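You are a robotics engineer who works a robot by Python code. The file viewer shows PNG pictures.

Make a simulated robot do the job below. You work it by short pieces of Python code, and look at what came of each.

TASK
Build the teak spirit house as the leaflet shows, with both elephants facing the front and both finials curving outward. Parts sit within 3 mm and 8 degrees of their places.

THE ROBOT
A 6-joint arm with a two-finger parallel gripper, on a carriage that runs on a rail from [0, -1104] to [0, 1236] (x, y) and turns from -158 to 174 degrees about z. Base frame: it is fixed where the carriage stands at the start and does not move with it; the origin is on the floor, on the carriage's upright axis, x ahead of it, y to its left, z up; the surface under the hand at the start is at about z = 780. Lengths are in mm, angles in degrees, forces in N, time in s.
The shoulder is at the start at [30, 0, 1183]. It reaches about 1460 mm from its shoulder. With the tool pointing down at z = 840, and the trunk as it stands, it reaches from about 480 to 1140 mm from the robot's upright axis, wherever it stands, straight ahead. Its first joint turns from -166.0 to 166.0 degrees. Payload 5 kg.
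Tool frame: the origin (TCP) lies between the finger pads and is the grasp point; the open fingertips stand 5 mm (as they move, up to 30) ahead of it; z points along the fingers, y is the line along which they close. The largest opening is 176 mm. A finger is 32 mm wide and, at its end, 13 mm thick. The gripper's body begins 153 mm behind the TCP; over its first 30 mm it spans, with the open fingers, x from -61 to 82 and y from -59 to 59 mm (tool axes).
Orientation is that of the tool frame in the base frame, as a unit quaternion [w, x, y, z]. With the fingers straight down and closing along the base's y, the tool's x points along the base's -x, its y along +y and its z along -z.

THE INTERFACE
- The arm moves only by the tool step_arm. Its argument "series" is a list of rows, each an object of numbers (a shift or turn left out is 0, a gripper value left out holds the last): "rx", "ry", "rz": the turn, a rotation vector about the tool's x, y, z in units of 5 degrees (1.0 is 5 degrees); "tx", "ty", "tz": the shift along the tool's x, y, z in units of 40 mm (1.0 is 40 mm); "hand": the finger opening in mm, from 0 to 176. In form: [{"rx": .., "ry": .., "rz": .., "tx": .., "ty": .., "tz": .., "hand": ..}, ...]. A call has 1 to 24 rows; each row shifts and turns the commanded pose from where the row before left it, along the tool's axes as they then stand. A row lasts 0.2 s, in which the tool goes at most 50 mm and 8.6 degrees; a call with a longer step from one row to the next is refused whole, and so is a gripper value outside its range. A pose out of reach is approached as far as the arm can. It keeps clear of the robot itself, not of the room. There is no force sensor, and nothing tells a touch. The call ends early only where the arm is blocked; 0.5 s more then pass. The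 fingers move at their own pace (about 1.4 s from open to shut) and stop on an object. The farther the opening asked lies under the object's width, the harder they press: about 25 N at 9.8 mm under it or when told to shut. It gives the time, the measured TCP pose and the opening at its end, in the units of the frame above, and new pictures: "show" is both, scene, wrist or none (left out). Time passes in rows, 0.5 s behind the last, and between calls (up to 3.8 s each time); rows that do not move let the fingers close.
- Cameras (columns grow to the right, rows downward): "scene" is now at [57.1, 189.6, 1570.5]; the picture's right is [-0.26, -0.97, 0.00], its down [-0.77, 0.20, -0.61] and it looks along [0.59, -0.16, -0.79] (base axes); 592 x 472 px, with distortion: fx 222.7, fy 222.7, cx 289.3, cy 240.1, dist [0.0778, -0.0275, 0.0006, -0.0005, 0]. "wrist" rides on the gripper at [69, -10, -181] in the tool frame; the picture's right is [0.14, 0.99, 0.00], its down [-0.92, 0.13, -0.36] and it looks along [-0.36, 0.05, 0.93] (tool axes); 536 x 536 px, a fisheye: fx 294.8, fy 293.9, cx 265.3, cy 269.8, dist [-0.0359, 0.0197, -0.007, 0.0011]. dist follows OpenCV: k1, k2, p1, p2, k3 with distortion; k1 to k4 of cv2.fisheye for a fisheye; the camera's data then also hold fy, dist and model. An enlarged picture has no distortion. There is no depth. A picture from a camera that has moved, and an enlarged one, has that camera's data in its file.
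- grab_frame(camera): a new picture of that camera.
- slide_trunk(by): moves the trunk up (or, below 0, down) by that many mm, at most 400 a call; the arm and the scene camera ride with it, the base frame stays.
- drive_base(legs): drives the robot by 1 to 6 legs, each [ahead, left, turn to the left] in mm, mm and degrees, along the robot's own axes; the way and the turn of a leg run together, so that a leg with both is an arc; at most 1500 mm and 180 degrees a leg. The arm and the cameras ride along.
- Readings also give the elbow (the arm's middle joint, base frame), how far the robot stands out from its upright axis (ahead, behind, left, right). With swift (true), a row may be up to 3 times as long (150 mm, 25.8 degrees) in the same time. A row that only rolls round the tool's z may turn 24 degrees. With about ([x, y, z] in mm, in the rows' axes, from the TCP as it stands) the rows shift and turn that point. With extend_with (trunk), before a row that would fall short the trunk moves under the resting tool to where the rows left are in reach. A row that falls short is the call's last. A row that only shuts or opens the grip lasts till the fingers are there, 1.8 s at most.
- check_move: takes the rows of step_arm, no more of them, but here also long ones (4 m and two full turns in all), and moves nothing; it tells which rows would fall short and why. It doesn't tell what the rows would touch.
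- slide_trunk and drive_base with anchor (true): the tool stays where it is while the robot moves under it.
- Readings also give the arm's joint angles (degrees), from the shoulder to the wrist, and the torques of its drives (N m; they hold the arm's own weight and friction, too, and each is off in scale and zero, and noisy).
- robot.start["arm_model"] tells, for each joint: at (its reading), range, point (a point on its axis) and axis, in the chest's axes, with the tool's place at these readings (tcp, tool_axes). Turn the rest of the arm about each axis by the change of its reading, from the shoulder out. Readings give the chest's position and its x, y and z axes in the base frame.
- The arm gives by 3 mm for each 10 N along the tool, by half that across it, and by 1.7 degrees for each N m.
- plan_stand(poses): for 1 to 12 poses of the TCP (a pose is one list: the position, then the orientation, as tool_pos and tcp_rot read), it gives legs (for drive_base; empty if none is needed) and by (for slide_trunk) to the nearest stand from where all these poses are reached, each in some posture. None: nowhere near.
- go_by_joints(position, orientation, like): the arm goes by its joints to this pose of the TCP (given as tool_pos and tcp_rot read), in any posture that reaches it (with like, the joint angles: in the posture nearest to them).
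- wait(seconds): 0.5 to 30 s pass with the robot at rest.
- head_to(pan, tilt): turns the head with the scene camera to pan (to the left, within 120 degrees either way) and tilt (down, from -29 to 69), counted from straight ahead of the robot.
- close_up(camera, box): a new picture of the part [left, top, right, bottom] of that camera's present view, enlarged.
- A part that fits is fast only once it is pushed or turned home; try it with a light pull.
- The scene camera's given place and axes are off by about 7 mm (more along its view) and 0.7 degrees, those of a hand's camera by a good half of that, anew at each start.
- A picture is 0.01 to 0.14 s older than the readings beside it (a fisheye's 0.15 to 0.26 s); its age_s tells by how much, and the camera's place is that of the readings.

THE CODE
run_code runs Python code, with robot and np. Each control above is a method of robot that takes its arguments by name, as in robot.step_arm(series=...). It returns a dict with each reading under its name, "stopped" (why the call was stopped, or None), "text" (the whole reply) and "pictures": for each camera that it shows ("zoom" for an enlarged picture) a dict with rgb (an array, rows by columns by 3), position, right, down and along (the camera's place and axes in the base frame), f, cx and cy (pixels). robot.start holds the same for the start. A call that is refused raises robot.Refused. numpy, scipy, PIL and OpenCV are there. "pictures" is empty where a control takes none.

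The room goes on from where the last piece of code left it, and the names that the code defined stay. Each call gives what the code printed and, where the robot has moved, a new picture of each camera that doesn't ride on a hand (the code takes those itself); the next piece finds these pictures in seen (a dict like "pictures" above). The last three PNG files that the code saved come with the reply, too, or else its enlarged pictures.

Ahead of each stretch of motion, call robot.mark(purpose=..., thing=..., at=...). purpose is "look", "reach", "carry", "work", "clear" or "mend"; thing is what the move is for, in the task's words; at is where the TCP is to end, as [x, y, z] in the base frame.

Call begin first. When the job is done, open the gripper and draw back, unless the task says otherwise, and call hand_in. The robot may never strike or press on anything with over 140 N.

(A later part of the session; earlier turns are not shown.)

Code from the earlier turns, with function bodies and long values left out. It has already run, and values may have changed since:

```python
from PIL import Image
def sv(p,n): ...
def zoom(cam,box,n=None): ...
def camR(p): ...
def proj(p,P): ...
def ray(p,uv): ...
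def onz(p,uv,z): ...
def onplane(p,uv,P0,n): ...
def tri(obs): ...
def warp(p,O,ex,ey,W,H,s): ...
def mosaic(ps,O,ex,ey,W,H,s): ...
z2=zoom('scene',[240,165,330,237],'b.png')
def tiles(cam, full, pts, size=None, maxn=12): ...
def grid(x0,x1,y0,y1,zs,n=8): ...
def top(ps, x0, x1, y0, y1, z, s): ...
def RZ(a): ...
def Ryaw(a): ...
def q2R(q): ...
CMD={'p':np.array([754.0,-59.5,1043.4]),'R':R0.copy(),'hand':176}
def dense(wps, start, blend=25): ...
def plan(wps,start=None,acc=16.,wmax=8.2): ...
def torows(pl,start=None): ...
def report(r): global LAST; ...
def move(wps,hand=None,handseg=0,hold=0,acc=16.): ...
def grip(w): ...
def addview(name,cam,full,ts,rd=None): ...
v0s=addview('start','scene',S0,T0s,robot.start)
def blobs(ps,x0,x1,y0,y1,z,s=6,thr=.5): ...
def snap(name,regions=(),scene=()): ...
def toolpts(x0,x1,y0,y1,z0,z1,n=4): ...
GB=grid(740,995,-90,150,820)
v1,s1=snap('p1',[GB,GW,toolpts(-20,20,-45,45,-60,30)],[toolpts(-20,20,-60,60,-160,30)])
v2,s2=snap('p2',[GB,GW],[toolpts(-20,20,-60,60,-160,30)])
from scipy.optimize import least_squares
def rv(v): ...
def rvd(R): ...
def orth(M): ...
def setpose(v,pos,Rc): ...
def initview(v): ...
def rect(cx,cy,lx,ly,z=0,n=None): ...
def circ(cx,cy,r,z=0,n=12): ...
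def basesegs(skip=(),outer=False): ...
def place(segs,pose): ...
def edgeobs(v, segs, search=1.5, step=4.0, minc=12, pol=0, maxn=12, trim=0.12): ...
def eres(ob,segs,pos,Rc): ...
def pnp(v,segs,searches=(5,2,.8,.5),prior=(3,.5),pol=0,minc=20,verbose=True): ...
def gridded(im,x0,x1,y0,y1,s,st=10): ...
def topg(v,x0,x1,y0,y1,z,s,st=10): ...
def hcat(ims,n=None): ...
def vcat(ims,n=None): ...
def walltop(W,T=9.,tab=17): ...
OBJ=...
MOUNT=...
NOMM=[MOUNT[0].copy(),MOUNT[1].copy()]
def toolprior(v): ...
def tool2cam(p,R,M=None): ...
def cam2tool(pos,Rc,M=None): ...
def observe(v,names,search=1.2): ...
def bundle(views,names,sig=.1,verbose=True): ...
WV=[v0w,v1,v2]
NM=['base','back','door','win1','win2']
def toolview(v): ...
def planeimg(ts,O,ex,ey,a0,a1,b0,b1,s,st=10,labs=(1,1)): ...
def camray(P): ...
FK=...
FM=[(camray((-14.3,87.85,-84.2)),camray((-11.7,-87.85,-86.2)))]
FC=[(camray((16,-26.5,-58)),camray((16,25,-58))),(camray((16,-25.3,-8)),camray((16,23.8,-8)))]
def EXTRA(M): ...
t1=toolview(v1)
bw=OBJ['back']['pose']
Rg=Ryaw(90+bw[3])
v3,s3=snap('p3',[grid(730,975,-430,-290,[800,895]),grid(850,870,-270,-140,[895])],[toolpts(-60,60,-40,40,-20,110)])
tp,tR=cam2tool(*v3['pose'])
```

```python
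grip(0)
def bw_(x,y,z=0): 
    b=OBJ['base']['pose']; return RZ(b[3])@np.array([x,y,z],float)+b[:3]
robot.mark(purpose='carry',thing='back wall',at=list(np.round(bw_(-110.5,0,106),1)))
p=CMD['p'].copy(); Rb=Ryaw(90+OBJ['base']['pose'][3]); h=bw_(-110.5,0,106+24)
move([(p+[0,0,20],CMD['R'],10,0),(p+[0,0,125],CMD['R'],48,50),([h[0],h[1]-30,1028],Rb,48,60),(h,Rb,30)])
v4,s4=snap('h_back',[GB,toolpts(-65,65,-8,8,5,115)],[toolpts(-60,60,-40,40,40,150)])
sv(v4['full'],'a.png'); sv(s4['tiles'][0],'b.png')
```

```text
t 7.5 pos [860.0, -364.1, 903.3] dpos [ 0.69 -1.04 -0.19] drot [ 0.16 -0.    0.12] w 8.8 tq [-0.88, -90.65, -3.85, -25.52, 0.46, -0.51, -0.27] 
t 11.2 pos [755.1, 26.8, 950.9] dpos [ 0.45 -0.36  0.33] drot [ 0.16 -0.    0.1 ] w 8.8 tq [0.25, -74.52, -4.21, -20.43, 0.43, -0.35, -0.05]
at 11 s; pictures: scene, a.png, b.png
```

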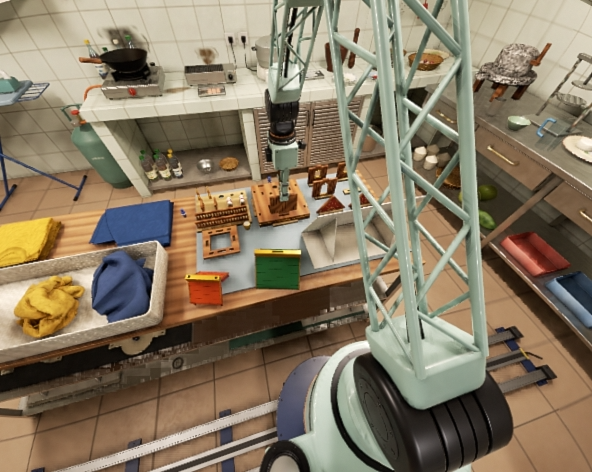

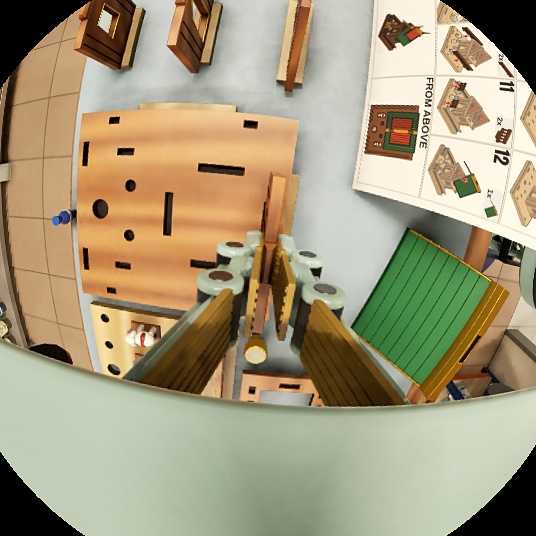

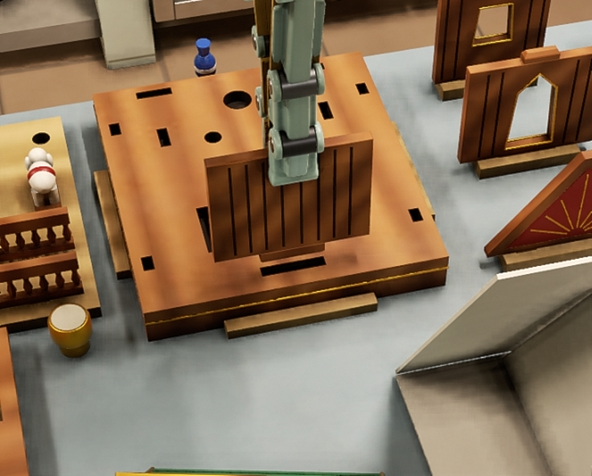

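```python
initview(v4); setpose(v4,*tool2cam(*toolprior(v4)))
observe(v4,['base'],1.5); WV.append(v4); bundle(WV,NM,.2,False); observe(v4,['base'],.5); bundle(WV,NM)
tp,tR=cam2tool(*v4['pose']); print('tool',tp,rvd(tR@CMD['R'].T),'cmd',CMD['p'], 'slot',bw_(-110.5,0))
t4=toolview(v4)
vcat([planeimg(t4['tiles'],[0,0,11],[1,0,0],[0,1,0],-70,70,-15,15,9,5),planeimg(t4['tiles'],[0,0,106],[1,0,0],[0,1,0],-70,70,-15,15,9,5)],'a.png')
# scene camera from the base and the standing walls
initview(s4)
def allsegs(names): return np.concatenate([place(OBJ[n]['segs'],OBJ[n]['pose']) for n in names])
def scenefit(s,segs,first=False,prior=(6,.7)):
    global SCAL
    initview(s)
    if not first: setpose(s,s['nom'][0]+s['nom'][1].T@SCAL[0],SCAL[1]@s['nom'][1])
    pnp(s,segs,(2,1.2,1) if not first else (5,3,1.5,1),prior=prior,minc=12)
    if first: SCAL=(s['nom'][1]@(s['pose'][0]-s['nom'][0]),s['pose'][1]@s['nom'][1].T)
# coarse start from four clicked corners
cl=[[70,139],[365,93],[460,320],[126,381]]; P3=np.array([bw_(130,120),bw_(130,-120),bw_(-130,-120),bw_(-130,120)])
def f(x):
    q=dict(z2); Rc=v0s['nom'][1]@rv(x[3:]).T; q['position']=v0s['nom'][0]+x[:3]; q['right'],q['down'],q['along']=Rc
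    return np.r_[(proj(q,P3)-cl).ravel(),x[:3]/6,x[3:]/.7]
x=least_squares(f,np.zeros(6)).x; print(x,f(x)); setpose(v0s,v0s['nom'][0]+x[:3],v0s['nom'][1]@rv(x[3:]).T)
scenefit(v0s,np.concatenate([place(basesegs(outer=True),OBJ['base']['pose']),allsegs(NM[1:])]),True); print(SCAL[0],rvd(SCAL[1]))
scenefit(s4,place(basesegs(skip=('front','sideL','sideR'),outer=True),OBJ['base']['pose']),prior=(.5,.1))
planeimg(s4['tiles'],[750.1,0,0],[0,-1,0],[0,0,-1],-100,45,-960,-800,5,labs=(-1,-1)).save('b.png')
```

```text
mount [  66.93  -10.47 -184.16] [-0.34  0.05 -0.16] sd [0.23 0.19 0.39 0.04 0.04 0.06]
base [864.98  27.34 820.13  -0.09] sd [0.26 0.23 0.44 0.06]
back [ 859.44 -362.77  893.23   -0.08] sd [0.27 0.24 0.47 0.06]
door [ 859.61 -202.78  893.32   -0.04] sd [0.2  0.24 0.45 0.07]
win1 [ 964.67 -202.87  893.06   -0.06] sd [0.22 0.29 0.46 0.07]
win2 [ 964.37 -363.04  893.15   -0.02] sd [0.29 0.28 0.48 0.07]
start [-0.49 -0.24 -0.46 -0.02 -0.04  0.  ] {'back': (3, 1), 'door': (22, 22), 'win1': (26, 21), 'win2': (12, 11), 'base': (184, 176)}
p1 [ 0.39  0.45 -0.58 -0.    0.06 -0.02] {'back': (34, 27), 'door': (18, 16), 'win1': (25, 24), 'win2': (26, 17), 'base': (115, 114)}
p2 [ 0.48  0.51 -0.05  0.05  0.   -0.05] {'back': (21, 13), 'door': (24, 13), 'win1': (26, 26), 'win2': (26, 25), 'base': (96, 95)}
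p3 [-0.34 -0.01  0.43  0.02 -0.02  0.04] {'back': (27, 15), 'win2': (26, 25), 'door': (12, 9)}
h_back [-0.05 -0.7   0.65 -0.09  0.05 -0.03] {'base': (156, 156)}
tool [753.84  26.92 951.79] [0.02 0.09 0.09] cmd [754.65  27.16 950.57] slot [754.48  27.52 820.13]
[ 0.2  -2.14  5.19 -0.3   0.7   0.43] [-0.05  0.21 -0.39  0.48  0.99 -0.33 -0.54 -0.34  0.03 -0.36  0.87 -0.43  1.    0.62]
start scene d [-0.72  0.01 -3.82  0.14 -0.13 -0.19] n 336 inl 242 med 0.126
[ 2.19 -0.87 -1.06] [ 0.51 -0.09  0.38]
h_back scene d [-0.07 -0.38 -0.13  0.05 -0.02 -0.02] n 144 inl 111 med 0.117
at 11 s; pictures: a.png, b.png
```

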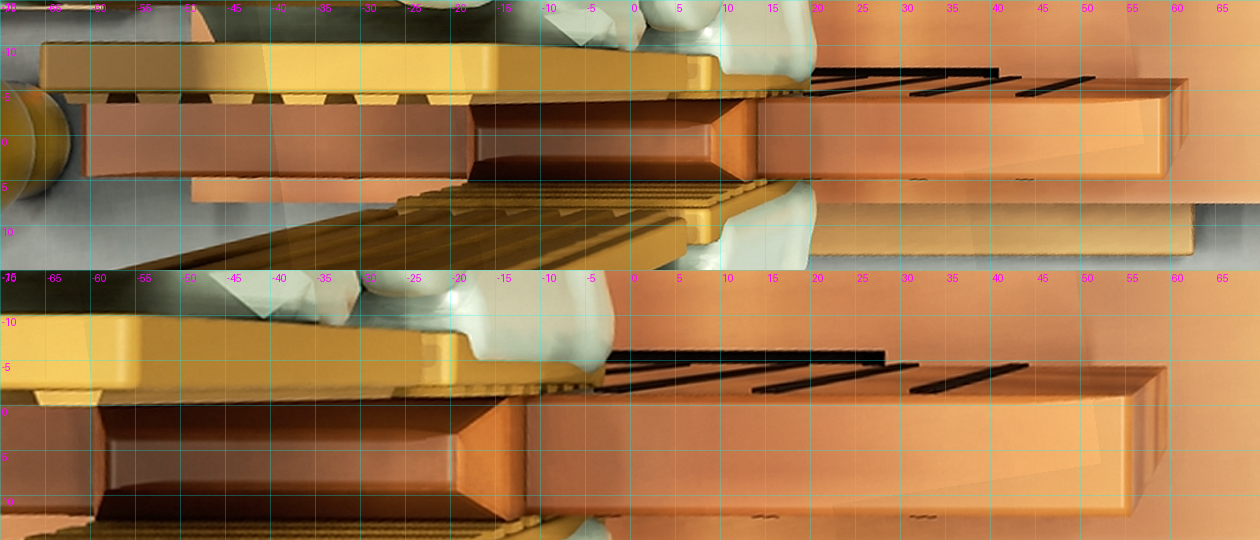

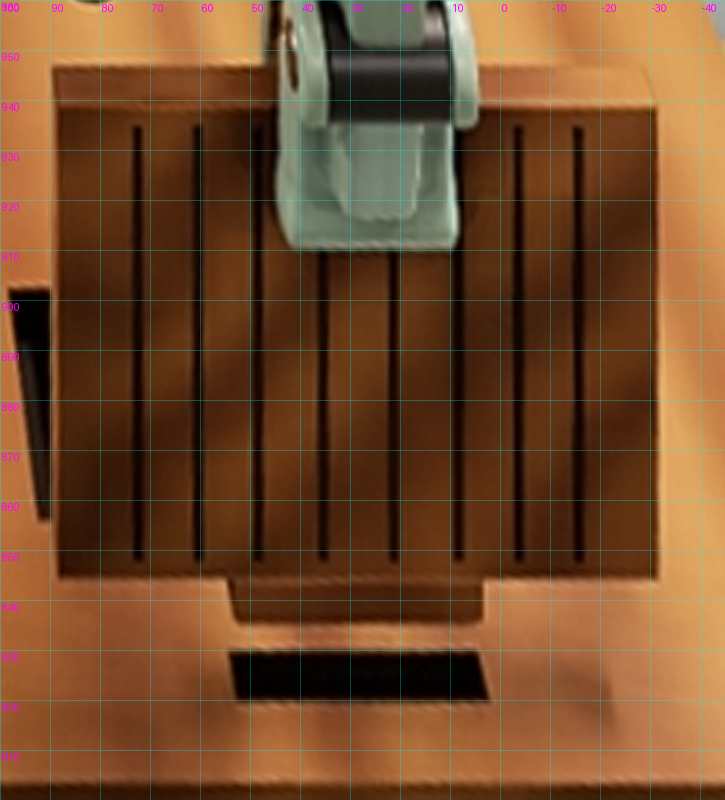

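```python
v5,s5=snap('h_back2',[GB,toolpts(-65,65,-8,8,5,115)],[toolpts(-60,60,-40,40,40,150)])
initview(v5); print(v5['nom'][0],v4['nom'][0],v5['full']['age_s'],v4['full']['age_s'])
setpose(v5,*v4['pose']); pnp(v5,place(basesegs(),OBJ['base']['pose']),(1.5,.6,.5),pol=1)
v4b=dict(v4); v4b['tiles']=[dict(t) for t in v4['tiles']]; v4b['full']=dict(v4['full']); pnp(v4b,place(basesegs(),OBJ['base']['pose']),(1.5,.6,.5),pol=1)
for v in (v4b,v5):
    tp,tR=cam2tool(*v['pose']); print(tp+tR@[0,0,110],rvd(tR@CMD['R'].T))
scenefit(s5,place(basesegs(skip=('front','sideL','sideR'),outer=True),OBJ['base']['pose']),prior=(.5,.1))
planeimg(s5['tiles'],[749.7,0,0],[0,-1,0],[0,0,-1],-100,45,-870,-800,9,5,labs=(-1,-1)).save('b.png')
print(robot.grab_frame(camera='scene')['text'])
```

```text
[ 762.4  -40.6 1132.7] [ 762.4  -40.6 1132.7] 0.224 0.224
h_back2 wrist d [ 0.82  0.06  0.61 -0.02  0.16  0.01] n 156 inl 156 med 0.06
h_back wrist d [ 0.82  0.06  0.61 -0.02  0.16  0.01] n 156 inl 156 med 0.061
[753.68  26.92 842.4 ] [0.   0.24 0.1 ]
[753.68  26.92 842.4 ] [0.   0.24 0.1 ]
h_back2 scene d [-0.09 -0.4  -0.16  0.05 -0.02 -0.02] n 144 inl 114 med 0.115
taken
at 11 s; pictures: b.png
```

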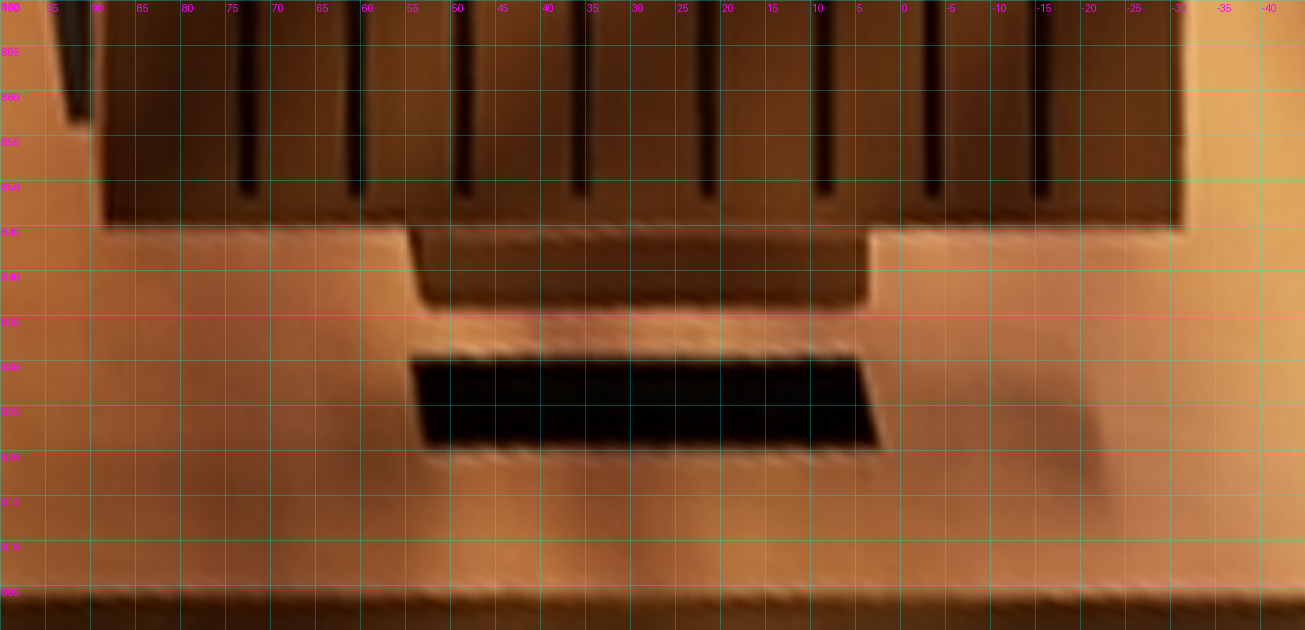

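```python
r=robot.wait(seconds=0.5); report(r)
v5,s5=snap('h_back2',[GB,toolpts(-65,65,-8,8,5,115)],[toolpts(-60,60,-40,40,40,150)])
initview(v5); print(v5['nom'][0],v4['nom'][0],v5['full']['age_s'])
setpose(v5,*v4['pose']); pnp(v5,place(basesegs(),OBJ['base']['pose']),(2,.6,.5),pol=1)
for v in (v4b,v5):
    tp,tR=cam2tool(*v['pose']); print(tp+tR@[0,0,110],rvd(tR@CMD['R'].T))
scenefit(s5,place(basesegs(skip=('front','sideL','sideR'),outer=True),OBJ['base']['pose']),prior=(.5,.1))
planeimg(s5['tiles'],[749.7,0,0],[0,-1,0],[0,0,-1],-100,45,-870,-800,9,5,labs=(-1,-1)).save('b.png')
```

```text
t 11.7 pos [755.0, 26.5, 951.3] dpos [ 0.35 -0.66  0.73] drot [ 0.16 -0.    0.1 ] w 8.8 tq [-0.18, -72.97, -3.95, -19.73, 0.32, -0.38, -0.07] 
[ 762.4  -41.1 1132.9] [ 762.4  -40.6 1132.7] 0.234
h_back2 wrist d [-0.17  0.27 -1.41  0.16 -0.06 -0.  ] n 157 inl 156 med 0.057
[753.68  26.92 842.4 ] [0.   0.24 0.1 ]
[753.83  28.07 840.56] [0.19 0.02 0.09]
h_back2 scene d [-0.29 -0.4  -0.1   0.05 -0.02 -0.02] n 142 inl 114 med 0.116
at 12 s; pictures: scene, b.png
```

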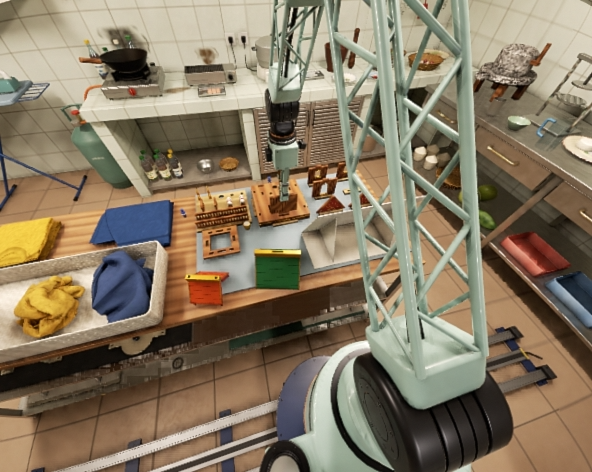

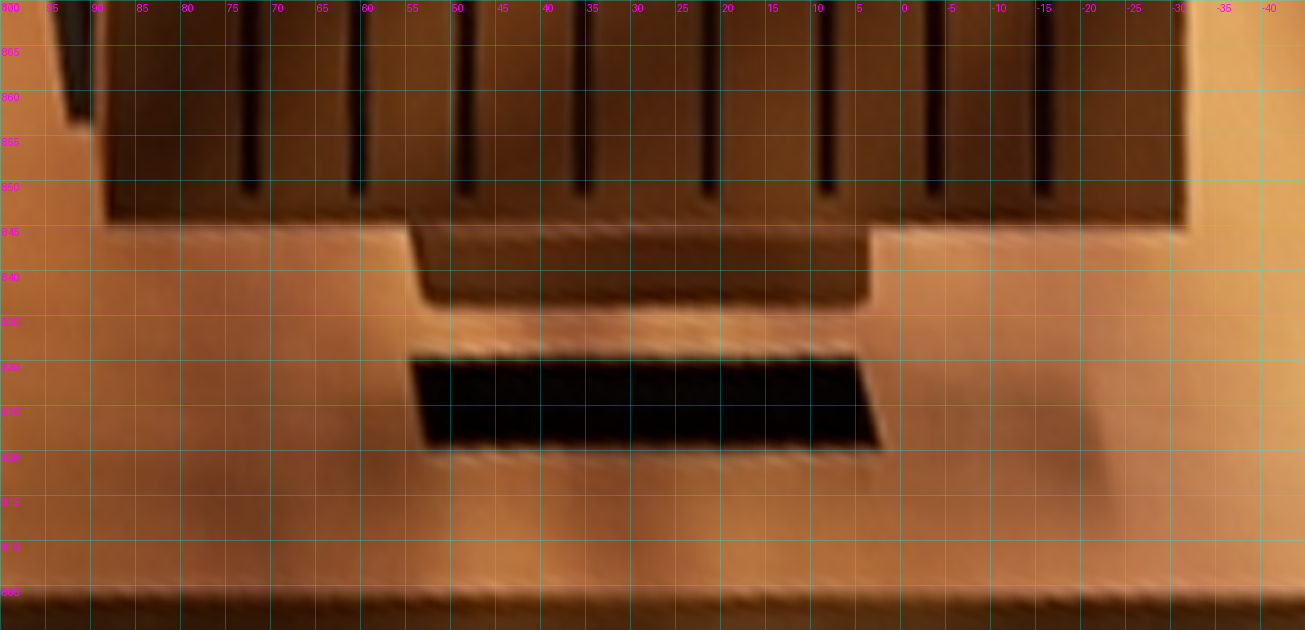

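```python
for v in (v1,v2,v3,v4): v['loose']=True
robot.mark(purpose='work',thing='back wall',at=list(np.round(bw_(-110.5,0,106),1)))
p=CMD['p']+[0.8,-0.95,0]
move([([p[0],p[1],944],CMD['R'],6,3),([p[0],p[1],923],CMD['R'],5)],hold=2)
def quick(name,regions=None,scene=None,skip=()):
    v,s=snap(name,regions if regions is not None else [GB],scene or [])
    initview(v); setpose(v,*tool2cam(*toolprior(v)))
    pnp(v,place(basesegs(skip=skip),OBJ['base']['pose']),(3,1,.5,.5),pol=1,prior=(1.5,.3))
    tp,tR=cam2tool(*v['pose']); print('tool',tp,'d',tp-CMD['p'],'rot',rvd(tR@CMD['R'].T)); v['tool']=(tp,tR)
    if s: scenefit(s,place(basesegs(skip=skip,outer=True),OBJ['base']['pose']),prior=(.5,.1))
    return v,s
v6,s6=quick('in_back',[GB,toolpts(-65,65,-8,8,5,115)],[toolpts(-60,60,-40,40,20,130)],skip=('back',))
t=toolview(v6)
planeimg(t['tiles'],[0,0,11],[1,0,0],[0,1,0],-70,70,-15,15,9,5).save('a.png')
planeimg(s6['tiles'],[749.9,0,0],[0,-1,0],[0,0,-1],-100,45,-930,-800,6,5,labs=(-1,-1)).save('b.png')
```

```text
t 13.4 pos [754.6, 26.8, 925.6] dpos [-0.85  0.59  2.6 ] drot [0.08 0.08 0.26] w 8.8 tq [-0.45, -69.38, -4.06, -18.13, 0.24, -0.81, -0.07] 
in_back wrist d [ 0.92 -0.6   0.53  0.18  0.03 -0.05] n 148 inl 146 med 0.06
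tool [755.55  27.04 925.37] d [0.09 0.83 2.37] rot [0.25 0.1  0.11]
in_back scene d [-0.32 -0.16 -0.08  0.04 -0.02 -0.02] n 166 inl 106 med 0.145
at 13 s; pictures: scene, a.png, b.png
```

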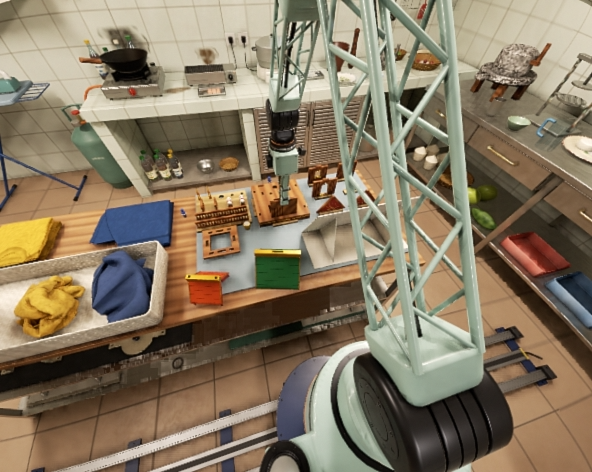

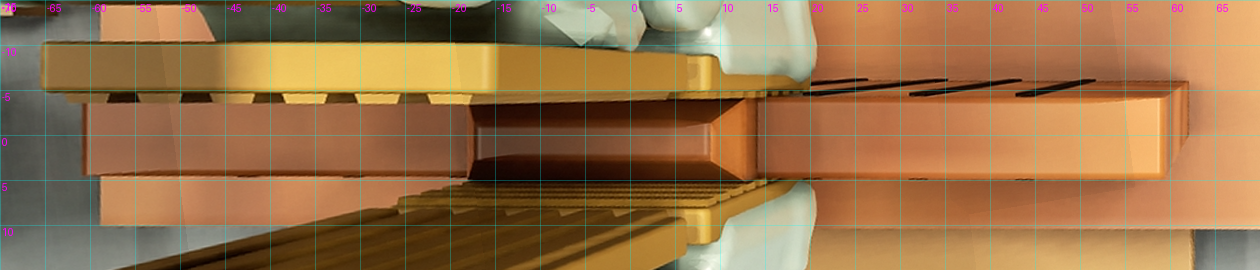

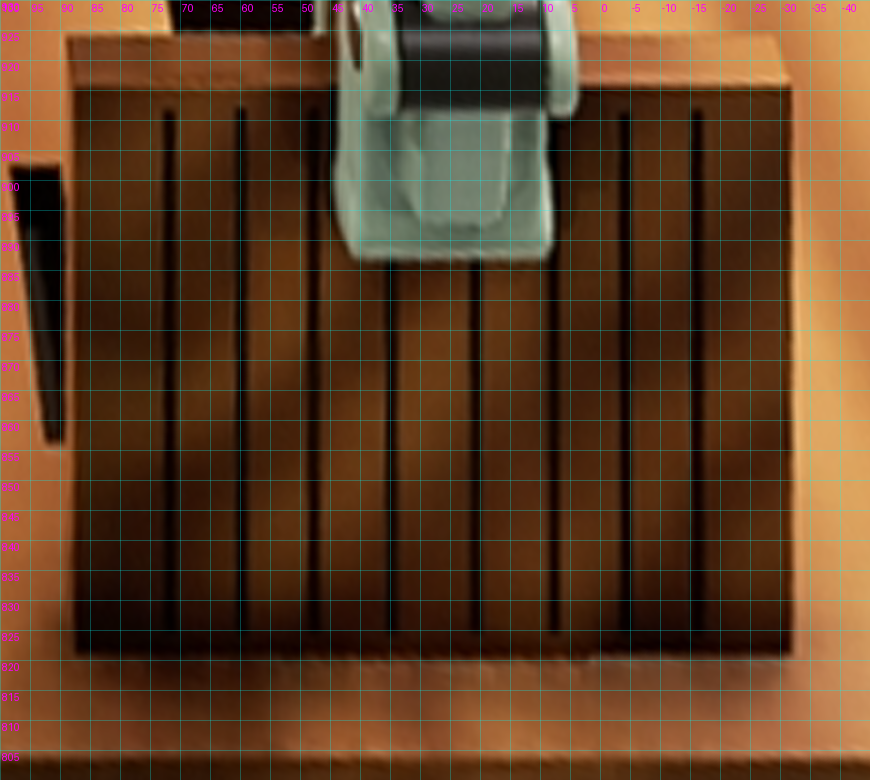

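```python
p=CMD['p'].copy()
move([([p[0],p[1],927.6],CMD['R'],4)],hold=2)
v7,s7=quick('pull_back',[GB],skip=('back',))
```

```text
t 14.3 pos [755.4, 26.3, 928.3] dpos [-0.05  0.09  0.7 ] drot [0.   0.16 0.1 ] w 8.8 tq [-0.45, -74.63, -3.82, -20.76, 0.41, -0.67, -0.11] 
pull_back wrist d [ 0.32 -0.48 -0.99  0.24  0.09 -0.03] n 150 inl 146 med 0.062
tool [755.72  26.57 927.07] d [ 0.27  0.36 -0.53] rot [0.26 0.17 0.07]
at 14 s; pictures: scene, 250_zoom.png, 251_zoom.png, 252_zoom.png
```

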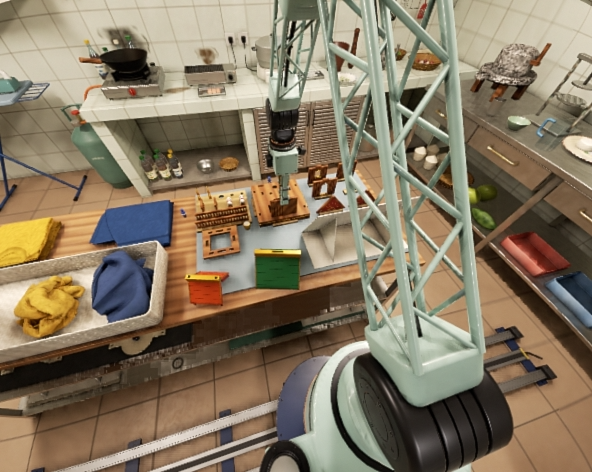

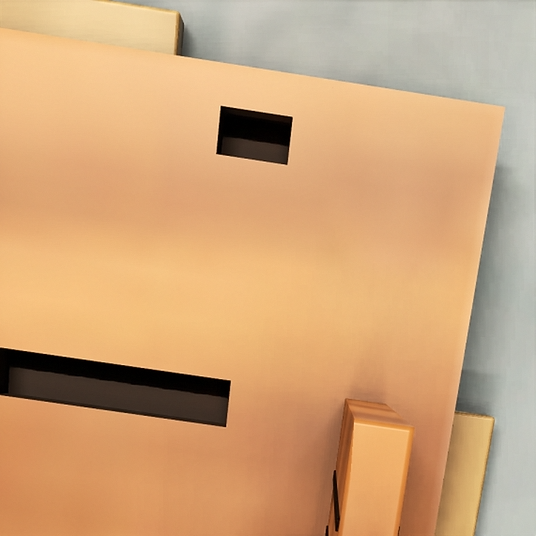

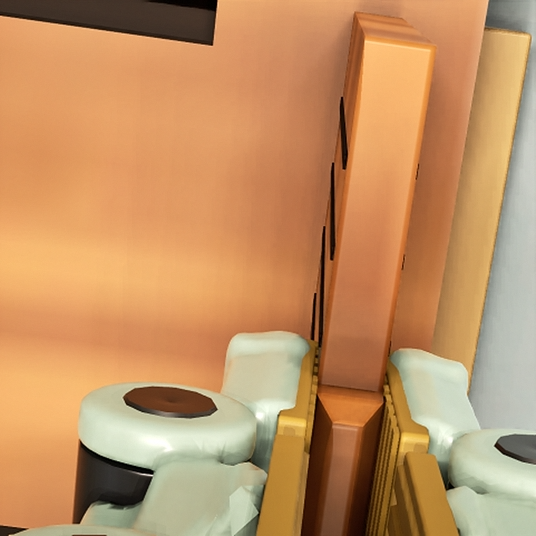

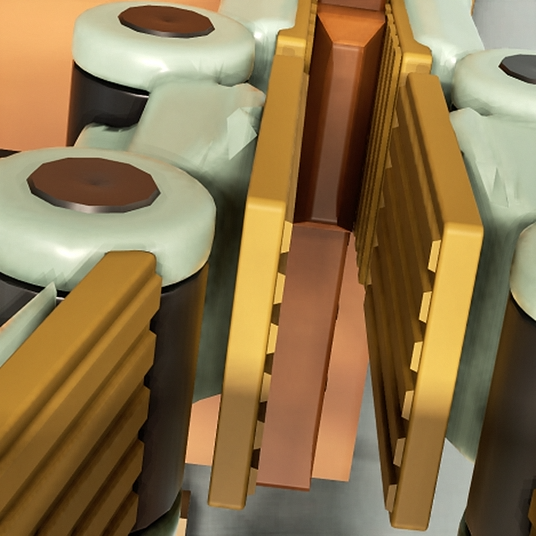

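```python
def tf(segs,p,R): return np.array(segs,float)@R.T+p
def objfit(vs,segs,p,R,searches=(1.5,.7,.5),prior=(1,1,1,.5,.5,.5),pol=0,minc=10,step=3,verbose=True,name=''):
    if isinstance(vs,dict): vs=[vs]
    p=np.array(p,float); x=np.zeros(6); prior=np.array(prior,float); segs=np.array(segs,float)
    G=lambda x:tf(segs,p+x[:3],rv(x[3:])@R)
    for s in searches:
        obs=[(v,edgeobs(v,G(x),s*(1 if v['cam']=='wrist' else 1.5),pol=pol,minc=minc,step=step)) for v in vs]; obs=[(v,o) for v,o in obs if o is not None]
        f=lambda x:np.concatenate([eres(o,G(x),*v['pose'])/((.12*s+.04)*(1 if v['cam']=='wrist' else 2.5)) for v,o in obs])
        def g(x):
            e=f(x); return np.r_[np.sign(e)*np.sqrt(np.log1p(e*e)),x/prior]
        sol=least_squares(g,x); x=sol.x
    e=f(x); sd=np.sqrt(np.diag(np.linalg.pinv(sol.jac.T@sol.jac)))
    if verbose: print(name,'p',p+x[:3],'rot',x[3:],'n',len(e),'inl',(abs(e)<2).sum(),'sd',sd)
    return p+x[:3],rv(x[3:])@R
def wallheld(W):
    # tool axes, origin on the top face; x along the wall
    h=W/2; s=[([17,-4.5,0],[h,-4.5,0]),([17,4.5,0],[h,4.5,0]),([h,-4.5,0],[h,4.5,0]),([-h,-3,0],[-h,4.5,0]),([-h,4.5,0],[-27,4.5,0]),([h,-4.5,95],[h,0,95]),([h-12,-4.5,95],[h,-4.5,95]),([h,4.5,10],[h,4.5,90])]
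    return np.array(s,float)
for v in (v5,v6,v7):
    objfit(toolview(v),wallheld(120),[-.4,.25,11],np.eye(3),searches=(.8,.5,.4),prior=(1,1,2,.5,.5,.5),name=v['name'],step=1.5)
hcat([planeimg(toolview(v)['tiles'],[0,0,11],[1,0,0],[0,1,0],-66,-50,-8,8,25,2) for v in (v5,v6,v7)],'a.png')
```

```text
h_back2 p [-0.44 -0.1  10.92] rot [-0.34  0.08 -0.29] n 48 inl 42 sd [0.06 0.02 0.11 0.03 0.05 0.03]
in_back p [-1.18  0.21 11.59] rot [-0.13  0.58  0.1 ] n 54 inl 50 sd [0.04 0.02 0.11 0.03 0.04 0.02]
pull_back p [-1.17  0.14 11.61] rot [-0.23  0.53  0.07] n 50 inl 47 sd [0.04 0.02 0.11 0.03 0.04 0.02]
at 14 s; pictures: a.png
```

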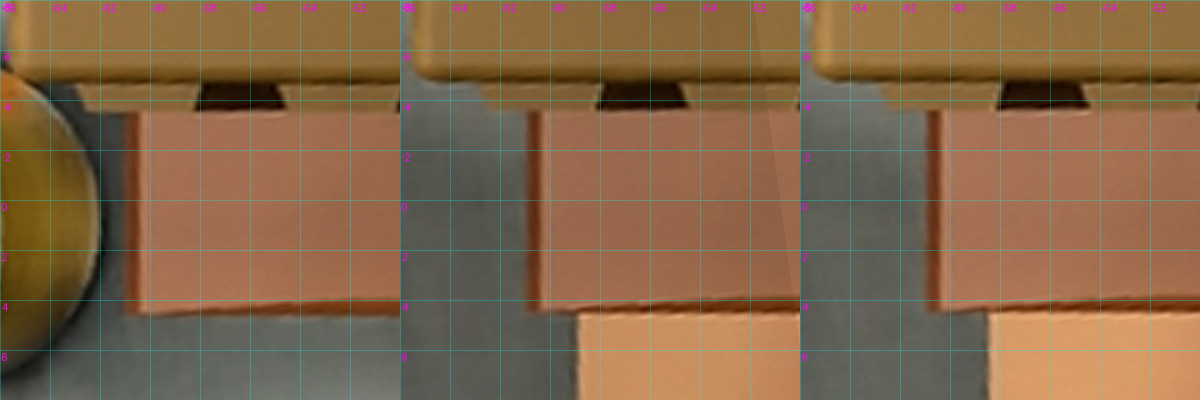

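```python
p=CMD['p'].copy()
move([([p[0]-.4,p[1]+.3,919.2],CMD['R'],4)],hold=3)
v8,s8=quick('press_back',[GB],[toolpts(-60,60,-40,40,20,130)],skip=('back',))
objfit(toolview(v8),wallheld(120),[-.4,.25,11],np.eye(3),searches=(1.5,.8,.5,.4),prior=(1,1,2,.5,.5,.5),step=1.5)
planeimg(s8['tiles'],[749.9,0,0],[0,-1,0],[0,0,-1],-100,45,-930,-800,6,5,labs=(-1,-1)).save('b.png')
```

```text
t 15.6 pos [755.8, 25.3, 925.9] dpos [ 0.75 -1.21  6.7 ] drot [0.08 0.08 0.1 ] w 8.8 tq [-0.4, -64.32, -3.96, -15.54, 0.34, -0.88, -0.09] 
press_back wrist d [ 0.69 -0.09  1.59  0.09  0.04 -0.01] n 148 inl 146 med 0.059
tool [755.66  26.88 925.4 ] d [0.61 0.37 6.2 ] rot [0.17 0.09 0.1 ]
press_back scene d [-0.32 -0.37  0.02  0.05 -0.02 -0.02] n 164 inl 112 med 0.13
 p [-1.17  0.19 11.58] rot [-0.24  0.58  0.13] n 51 inl 48 sd [0.04 0.02 0.11 0.03 0.05 0.02]
at 16 s; pictures: scene, b.png
```

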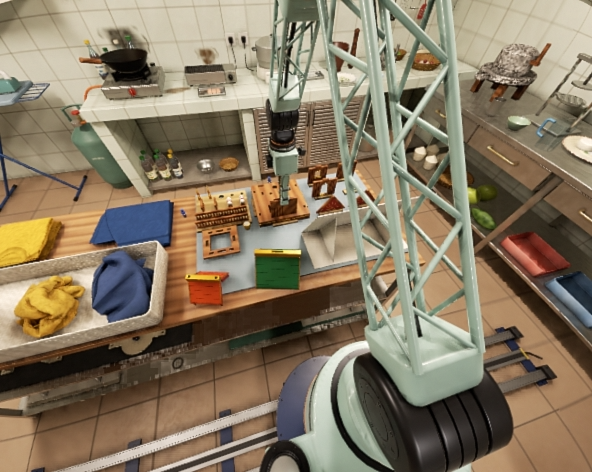

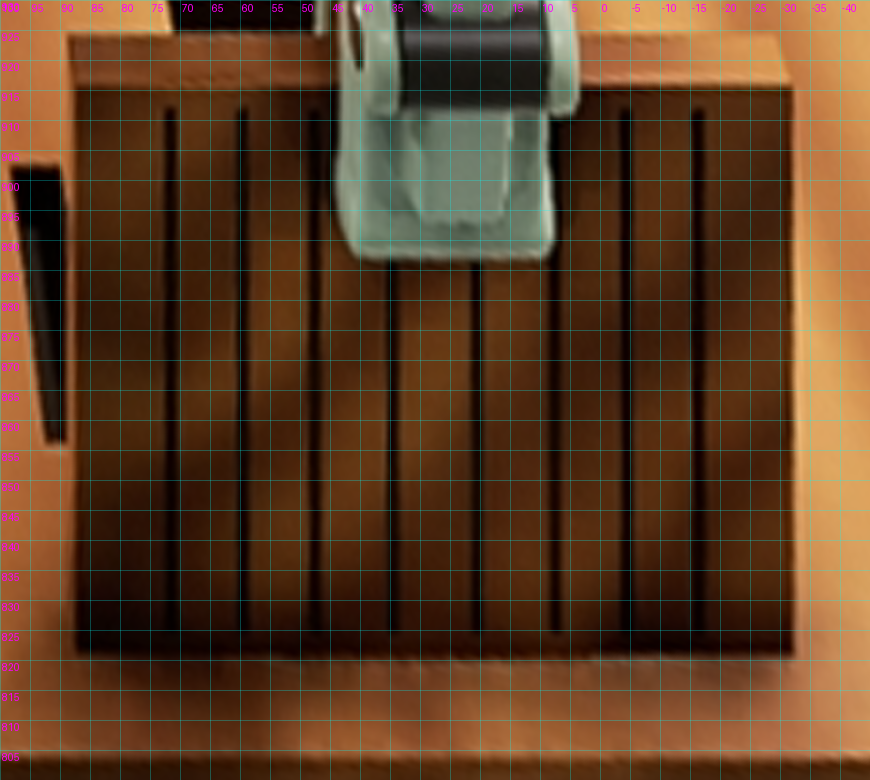

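```python
p=CMD['p'].copy()
move([([p[0],p[1],927.8],CMD['R'],5)],hold=2)
v9,s9=quick('pull_back2',[GB],skip=('back',))
objfit(toolview(v9),wallheld(120),[-.4,.25,11],np.eye(3),searches=(1.5,.8,.5,.4),prior=(1,1,2,.5,.5,.5),step=1.5)
Image.new('RGB',(8,8)).save('a.png')
```

```text
t 16.5 pos [754.1, 25.7, 928.4] dpos [-0.95 -0.81  0.6 ] drot [ 0.16 -0.   -0.06] w 8.8 tq [-0.88, -74.61, -3.58, -19.36, 0.44, -0.29, -0.23] 
pull_back2 wrist d [ 1.38  0.55 -0.84  0.07  0.08  0.04] n 149 inl 147 med 0.054
tool [755.17  26.88 927.64] d [ 0.11  0.37 -0.16] rot [0.19 0.07 0.09]
 p [-1.17  0.21 11.59] rot [-0.17  0.56  0.13] n 49 inl 46 sd [0.04 0.02 0.11 0.03 0.05 0.02]
at 17 s; pictures: scene, a.png
```

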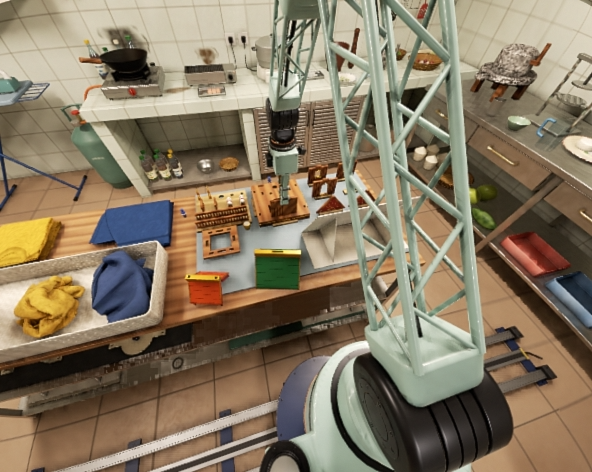

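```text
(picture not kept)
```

```python
p=CMD['p'].copy()
move([([p[0]-.2,p[1],923.5],CMD['R'],5)])
robot.mark(purpose='clear',thing='back wall',at=[p[0],p[1],985])
grip(36)
def bundle(views,names,sig=.1,verbose=True):
    pri=[toolprior(v) for v in views]; nv=len(views)
    SG=np.array([[1.5,1.5,1.5,.2,.2,.2] if v.get('loose') else [.35,.35,.35,.07,.07,.07] for v in views])
    x0=np.r_[MOUNT[0]-NOMM[0],rvd(MOUNT[1]@NOMM[1].T),np.concatenate([OBJ[n]['pose'] for n in names]),np.zeros(6*nv)]
    k=6+4*len(names)
    def unpack(x):
        M=[NOMM[0]+x[:3],rv(x[3:6])@NOMM[1]]; P={n:x[6+4*i:10+4*i] for i,n in enumerate(names)}
        C=[tool2cam(pri[i][0]+x[k+6*i:k+6*i+3],rv(x[k+6*i+3:k+6*i+6])@pri[i][1],M) for i in range(nv)]
        return M,P,C,x[k:].reshape(-1,6)
    def f(x):
        M,P,C,D=unpack(x); r=[x[:3]/3,x[3:6]/.4,(D/SG).ravel()]
        for v,c in zip(views,C):
            for n,ob in v.get('obs',{}).items():
                e=eres(ob,place(ob['segs'],P[n] if n in P else OBJ[n]['pose']),*c)/sig/(1 if n=='base' else 2)
                r.append(np.sign(e)*np.sqrt(np.log1p(e*e))*.7)
        r.append(EXTRA(M)); return np.concatenate(r)
    s=least_squares(f,x0); M,P,C,D=unpack(s.x); MOUNT[0],MOUNT[1]=M
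    for n in names: OBJ[n]['pose']=P[n].copy()
    for v,c in zip(views,C): setpose(v,*c)
    sd=np.sqrt(np.diag(np.linalg.pinv(s.jac.T@s.jac)))
    if verbose:
        print('mount',M[0],s.x[3:6],'sd',sd[:6])
        for i,n in enumerate(names): print(n,P[n],'sd',sd[6+4*i:10+4*i])
        for v,d in zip(views,D):
            tp,tR=cam2tool(*v['pose']); print(v['name'],d,'vs cmd',tp-v['cmd'][0],rvd(tR@v['cmd'][1].T))
for v in (v5,v9): observe(v,['base'],.5); WV.append(v)
bundle(WV,NM,verbose=False)
w=OBJ['win1']['pose']; Rg=Ryaw(90+w[3]-.1)
robot.mark(purpose='reach',thing='window wall',at=list(np.round([w[0],w[1],w[2]+10],1)))
move([([p[0]-.2,p[1],985],CMD['R'],48,25),([w[0],w[1],985],Rg,48,40),([w[0],w[1],w[2]+10],Rg,25)],hold=2)
v10,_=snap('g_win1',[grid(850,975,-270,-140,[895]),grid(955,975,-420,-300,[895]),GB])
initview(v10); setpose(v10,*tool2cam(*toolprior(v10))); observe(v10,['win1','win2','door','base'],1.2); WV.append(v10)
bundle(WV,NM,.2,False); observe(v10,['win1','win2','door','base'],.6); bundle(WV,NM)
tp,tR=cam2tool(*v10['pose']); print('wall in tool',tR.T@(OBJ['win1']['pose'][:3]-tp))
sv(v10['full'],'a.png'); planeimg(toolview(v10)['tiles'],[0,0,10],[1,0,0],[0,1,0],-70,70,-25,25,8,5).save('b.png')
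```

```text
t 17.1 pos [755.3, 25.9, 926.2] dpos [ 0.45 -0.61  2.7 ] drot [ 0.16 -0.   -0.06] w 8.8 tq [-0.44, -69.47, -3.55, -18.0, 0.31, -0.62, -0.06] 
t 17.9 pos [754.7, 28.0, 923.4] dpos [-0.15  1.49 -0.1 ] drot [ 0.08  0.08 -0.06] w 36.3 tq [-0.12, -74.96, -3.52, -18.87, 0.46, -0.33, -0.16] 
t 21.1 pos [966.5, -203.2, 904.9] dpos [ 1.38 -0.69  1.33] drot [ 0.08  0.08 -0.15] w 36.3 tq [-0.38, -95.05, -3.73, -27.11, 0.32, -0.41, -0.08] 
mount [  67.19  -10.8  -184.11] [-0.26 -0.01 -0.02] sd [0.22 0.18 0.39 0.04 0.04 0.06]
base [864.77  27.34 820.9    0.07] sd [0.22 0.24 0.43 0.06]
back [ 860.33 -362.71  893.48    0.02] sd [0.4  0.31 0.57 0.09]
door [ 860.   -202.74  893.88    0.11] sd [0.26 0.29 0.44 0.09]
win1 [ 965.   -202.54  893.78    0.06] sd [0.26 0.35 0.47 0.09]
win2 [ 965.19 -362.68  893.71    0.12] sd [0.39 0.34 0.51 0.09]
start [-0.55 -0.46  0.01 -0.03 -0.01 -0.  ] vs cmd [-0.31  0.24  0.28] [-0.04 -0.02  0.05]
p1 [ 0.56  0.49 -0.1  -0.07  0.08 -0.04] vs cmd [ 0.66  1.3  -0.33] [-0.08 -0.01  0.09]
p2 [ 1.09  0.46  0.39  0.01  0.01 -0.05] vs cmd [1.11 0.56 0.13] [ 0.1  -0.01 -0.03]
p3 [ 0.42  0.13  1.03  0.04 -0.    0.05] vs cmd [0.6  0.09 1.35] [ 0.15 -0.02  0.17]
h_back [-0.12 -0.99  1.85 -0.17  0.16 -0.02] vs cmd [-0.89 -0.53  2.41] [-0.06  0.19  0.1 ]
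h_back2 [-0.23 -0.02 -0.   -0.01 -0.   -0.02] vs cmd [-1.03  0.24  0.78] [0.12 0.03 0.09]
pull_back2 [ 0.67  0.49 -0.08  0.01  0.02  0.04] vs cmd [-0.31  0.08  0.5 ] [0.13 0.01 0.09]
g_win1 [ 0.01 -0.02 -0.11 -0.01  0.02 -0.  ] vs cmd [ 0.4  -0.41  0.63] [ 0.08  0.06 -0.01]
wall in tool [-0.37  0.5  10.42]
at 21 s; pictures: scene, a.png, b.png
```

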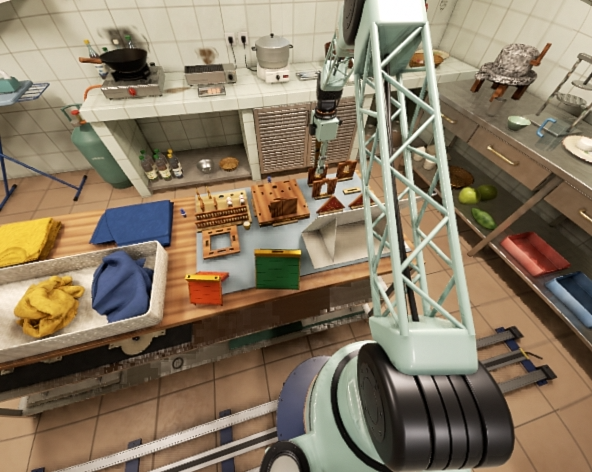

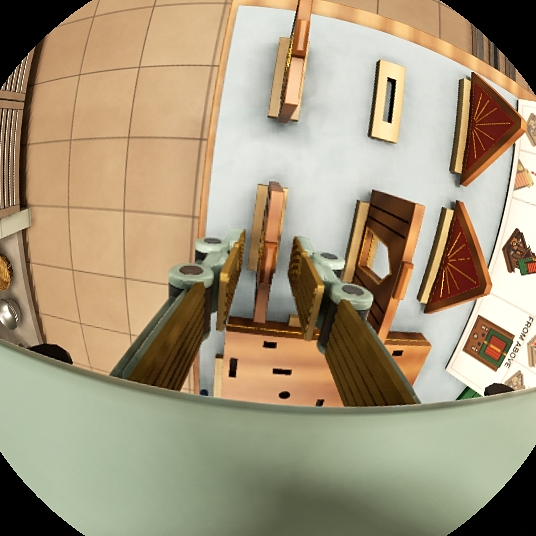

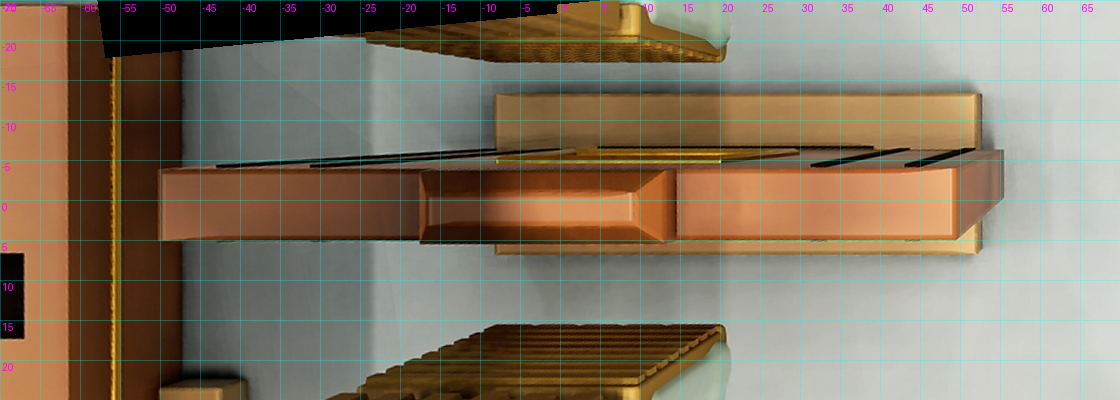

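```python
grip(0)
yb=OBJ['base']['pose'][3]
robot.mark(purpose='carry',thing='window wall',at=list(np.round(bw_(-55,55.5,105),1)))
p=CMD['p'].copy(); Rb=Ryaw(yb-.08); h=bw_(-55+3,55.5,105+18)
move([(p+[0,0,18],CMD['R'],10,0),(p+[0,0,62],CMD['R'],48,25),([885,60,965],Rb,48,50),(h,Rb,25)],hold=2)
va,sa=quick('h_win1',[GB,toolpts(-55,55,-8,8,5,115)],[toolpts(-60,60,-40,40,40,150)],skip=('back','sideL'))
t=toolview(va); sv(va['full'],'a.png'); sv(sa['tiles'][0],'b.png')
vcat([planeimg(t['tiles'],[0,0,10.4],[1,0,0],[0,1,0],-70,70,-15,15,9,5),planeimg(t['tiles'],[0,0,105.4],[1,0,0],[0,1,0],-70,70,-15,15,9,5)],'c.png')
hp,hR=objfit(t,wallheld(100),[-.3,.3,10.4],np.eye(3),searches=(1,.6,.4),prior=(1,1,1,.5,.5,.5),step=1.5)
tp,tR=va['tool']; print('bottom',tp+tR@(hp+hR@[0,0,95]),'slot',bw_(-55,55.5))
```

```text
t 22.1 pos [966.4, -203.1, 905.1] dpos [ 1.28 -0.59  1.53] drot [ 0.08  0.08 -0.15] w 8.9 tq [-0.04, -94.25, -3.6, -27.58, 0.45, -0.52, -0.13] 
t 26.6 pos [813.1, 81.5, 943.2] dpos [ 0.4  -1.28 -0.7 ] drot [-0.23  0.23  0.01] w 8.9 tq [-0.45, -79.59, -4.03, -21.99, 0.45, -0.57, -0.23] 
h_win1 wrist d [-0.6   0.49  0.83 -0.11 -0.17  0.03] n 99 inl 99 med 0.066
tool [813.13  82.8  944.94] d [0.42 0.03 1.04] rot [-0.24 -0.04  0.06]
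h_win1 scene d [-0.79 -2.92  0.29  0.05 -0.03  0.14] n 150 inl 114 med 0.123
 p [-0.43 -0.   10.04] rot [-0.17  0.07 -0.14] n 50 inl 40 sd [0.05 0.02 0.13 0.04 0.05 0.03]
bottom [813.51  82.65 839.9 ] slot [809.7   82.77 820.9 ]
at 27 s; pictures: scene, a.png, b.png, c.png
```

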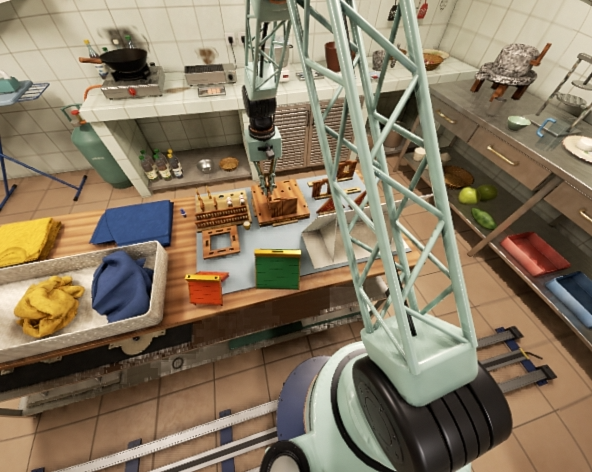

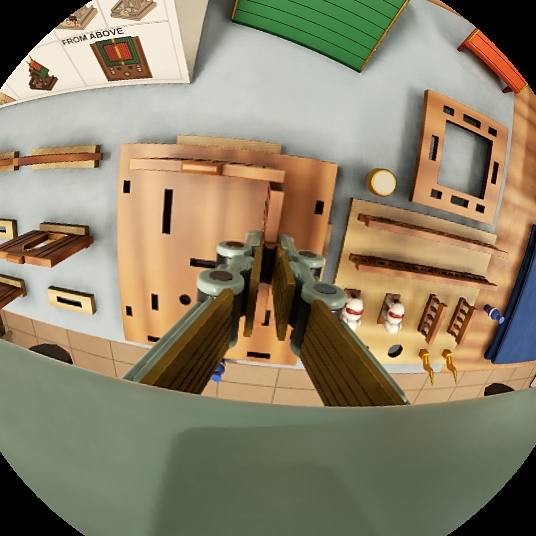

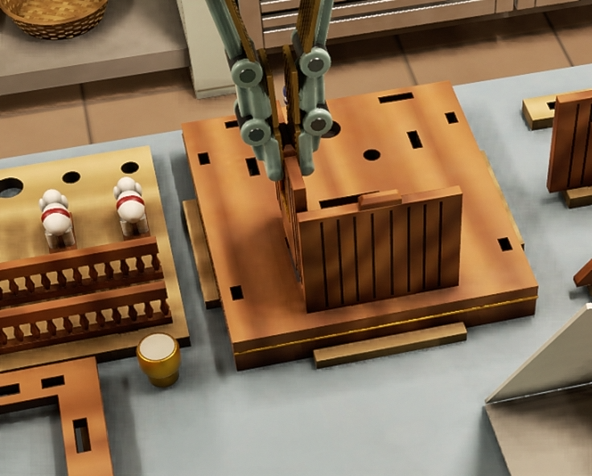

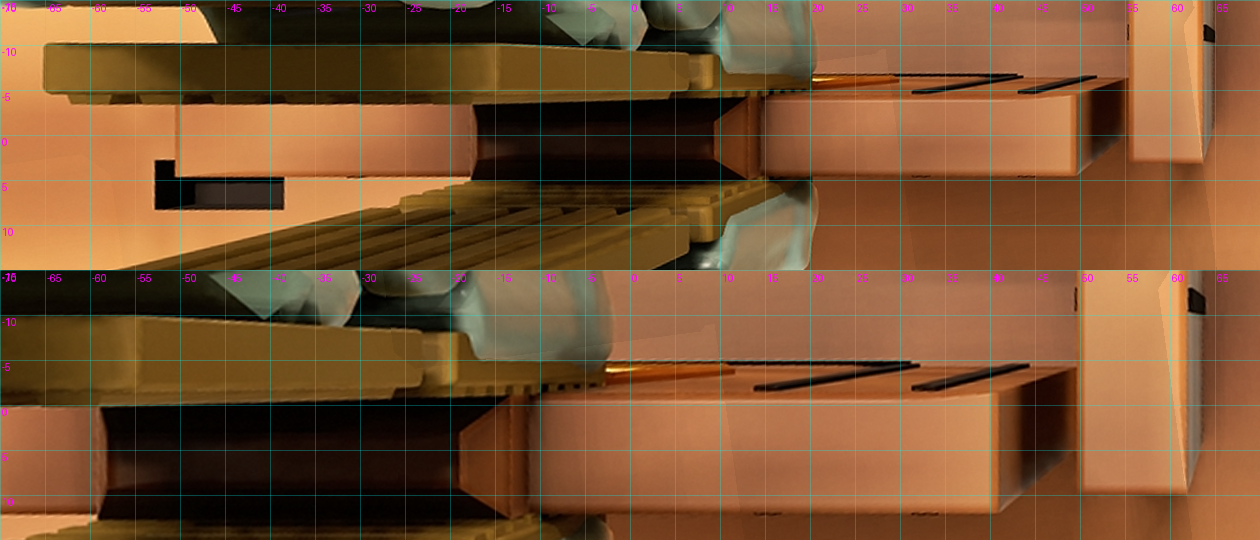

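```python
def addtiles(v,regions):
    W=robot.grab_frame(camera=v['cam'])['pictures'][v['cam']]; assert np.allclose(W['position'],v['nom'][0])
    for g in regions: v['tiles']+=tiles(v['cam'],W,g)
    setpose(v,*v['pose'])
GT=grid(770,1000,170,490,[800,840]); GF=grid(615,765,240,400,[800])
addtiles(va,[GT,GF,grid(730,760,185,215,[790,820])])
robot.mark(purpose='work',thing='window wall',at=list(np.round(bw_(-55,55.5,105),1)))
p=CMD['p']+[-3.8,0.1,0]
move([([p[0],p[1],941],CMD['R'],4,2),([p[0],p[1],922.3],CMD['R'],5)],hold=1)
vb,sb=quick('in_win1',[GB],[toolpts(-60,60,-40,40,20,130)],skip=('back','sideL'))
sv(sb['tiles'][0],'a.png'); topg(va,760,1030,160,500,810,3.5,20).save('b.png')
```

```text
t 28.1 pos [809.7, 82.4, 925.4] dpos [ 0.8  -0.48  3.1 ] drot [-0.23  0.11  0.01] w 8.9 tq [-0.16, -72.54, -3.03, -17.72, 0.49, -0.75, 0.0] 
in_win1 wrist d [ 0.    0.85  2.02 -0.11  0.05  0.03] n 93 inl 93 med 0.067
tool [809.31  83.35 926.53] d [0.4  0.47 4.23] rot [-0.27  0.15  0.05]
in_win1 scene d [-0.82 -2.66  0.08  0.04 -0.04  0.13] n 144 inl 108 med 0.131
at 28 s; pictures: scene, a.png, b.png
```

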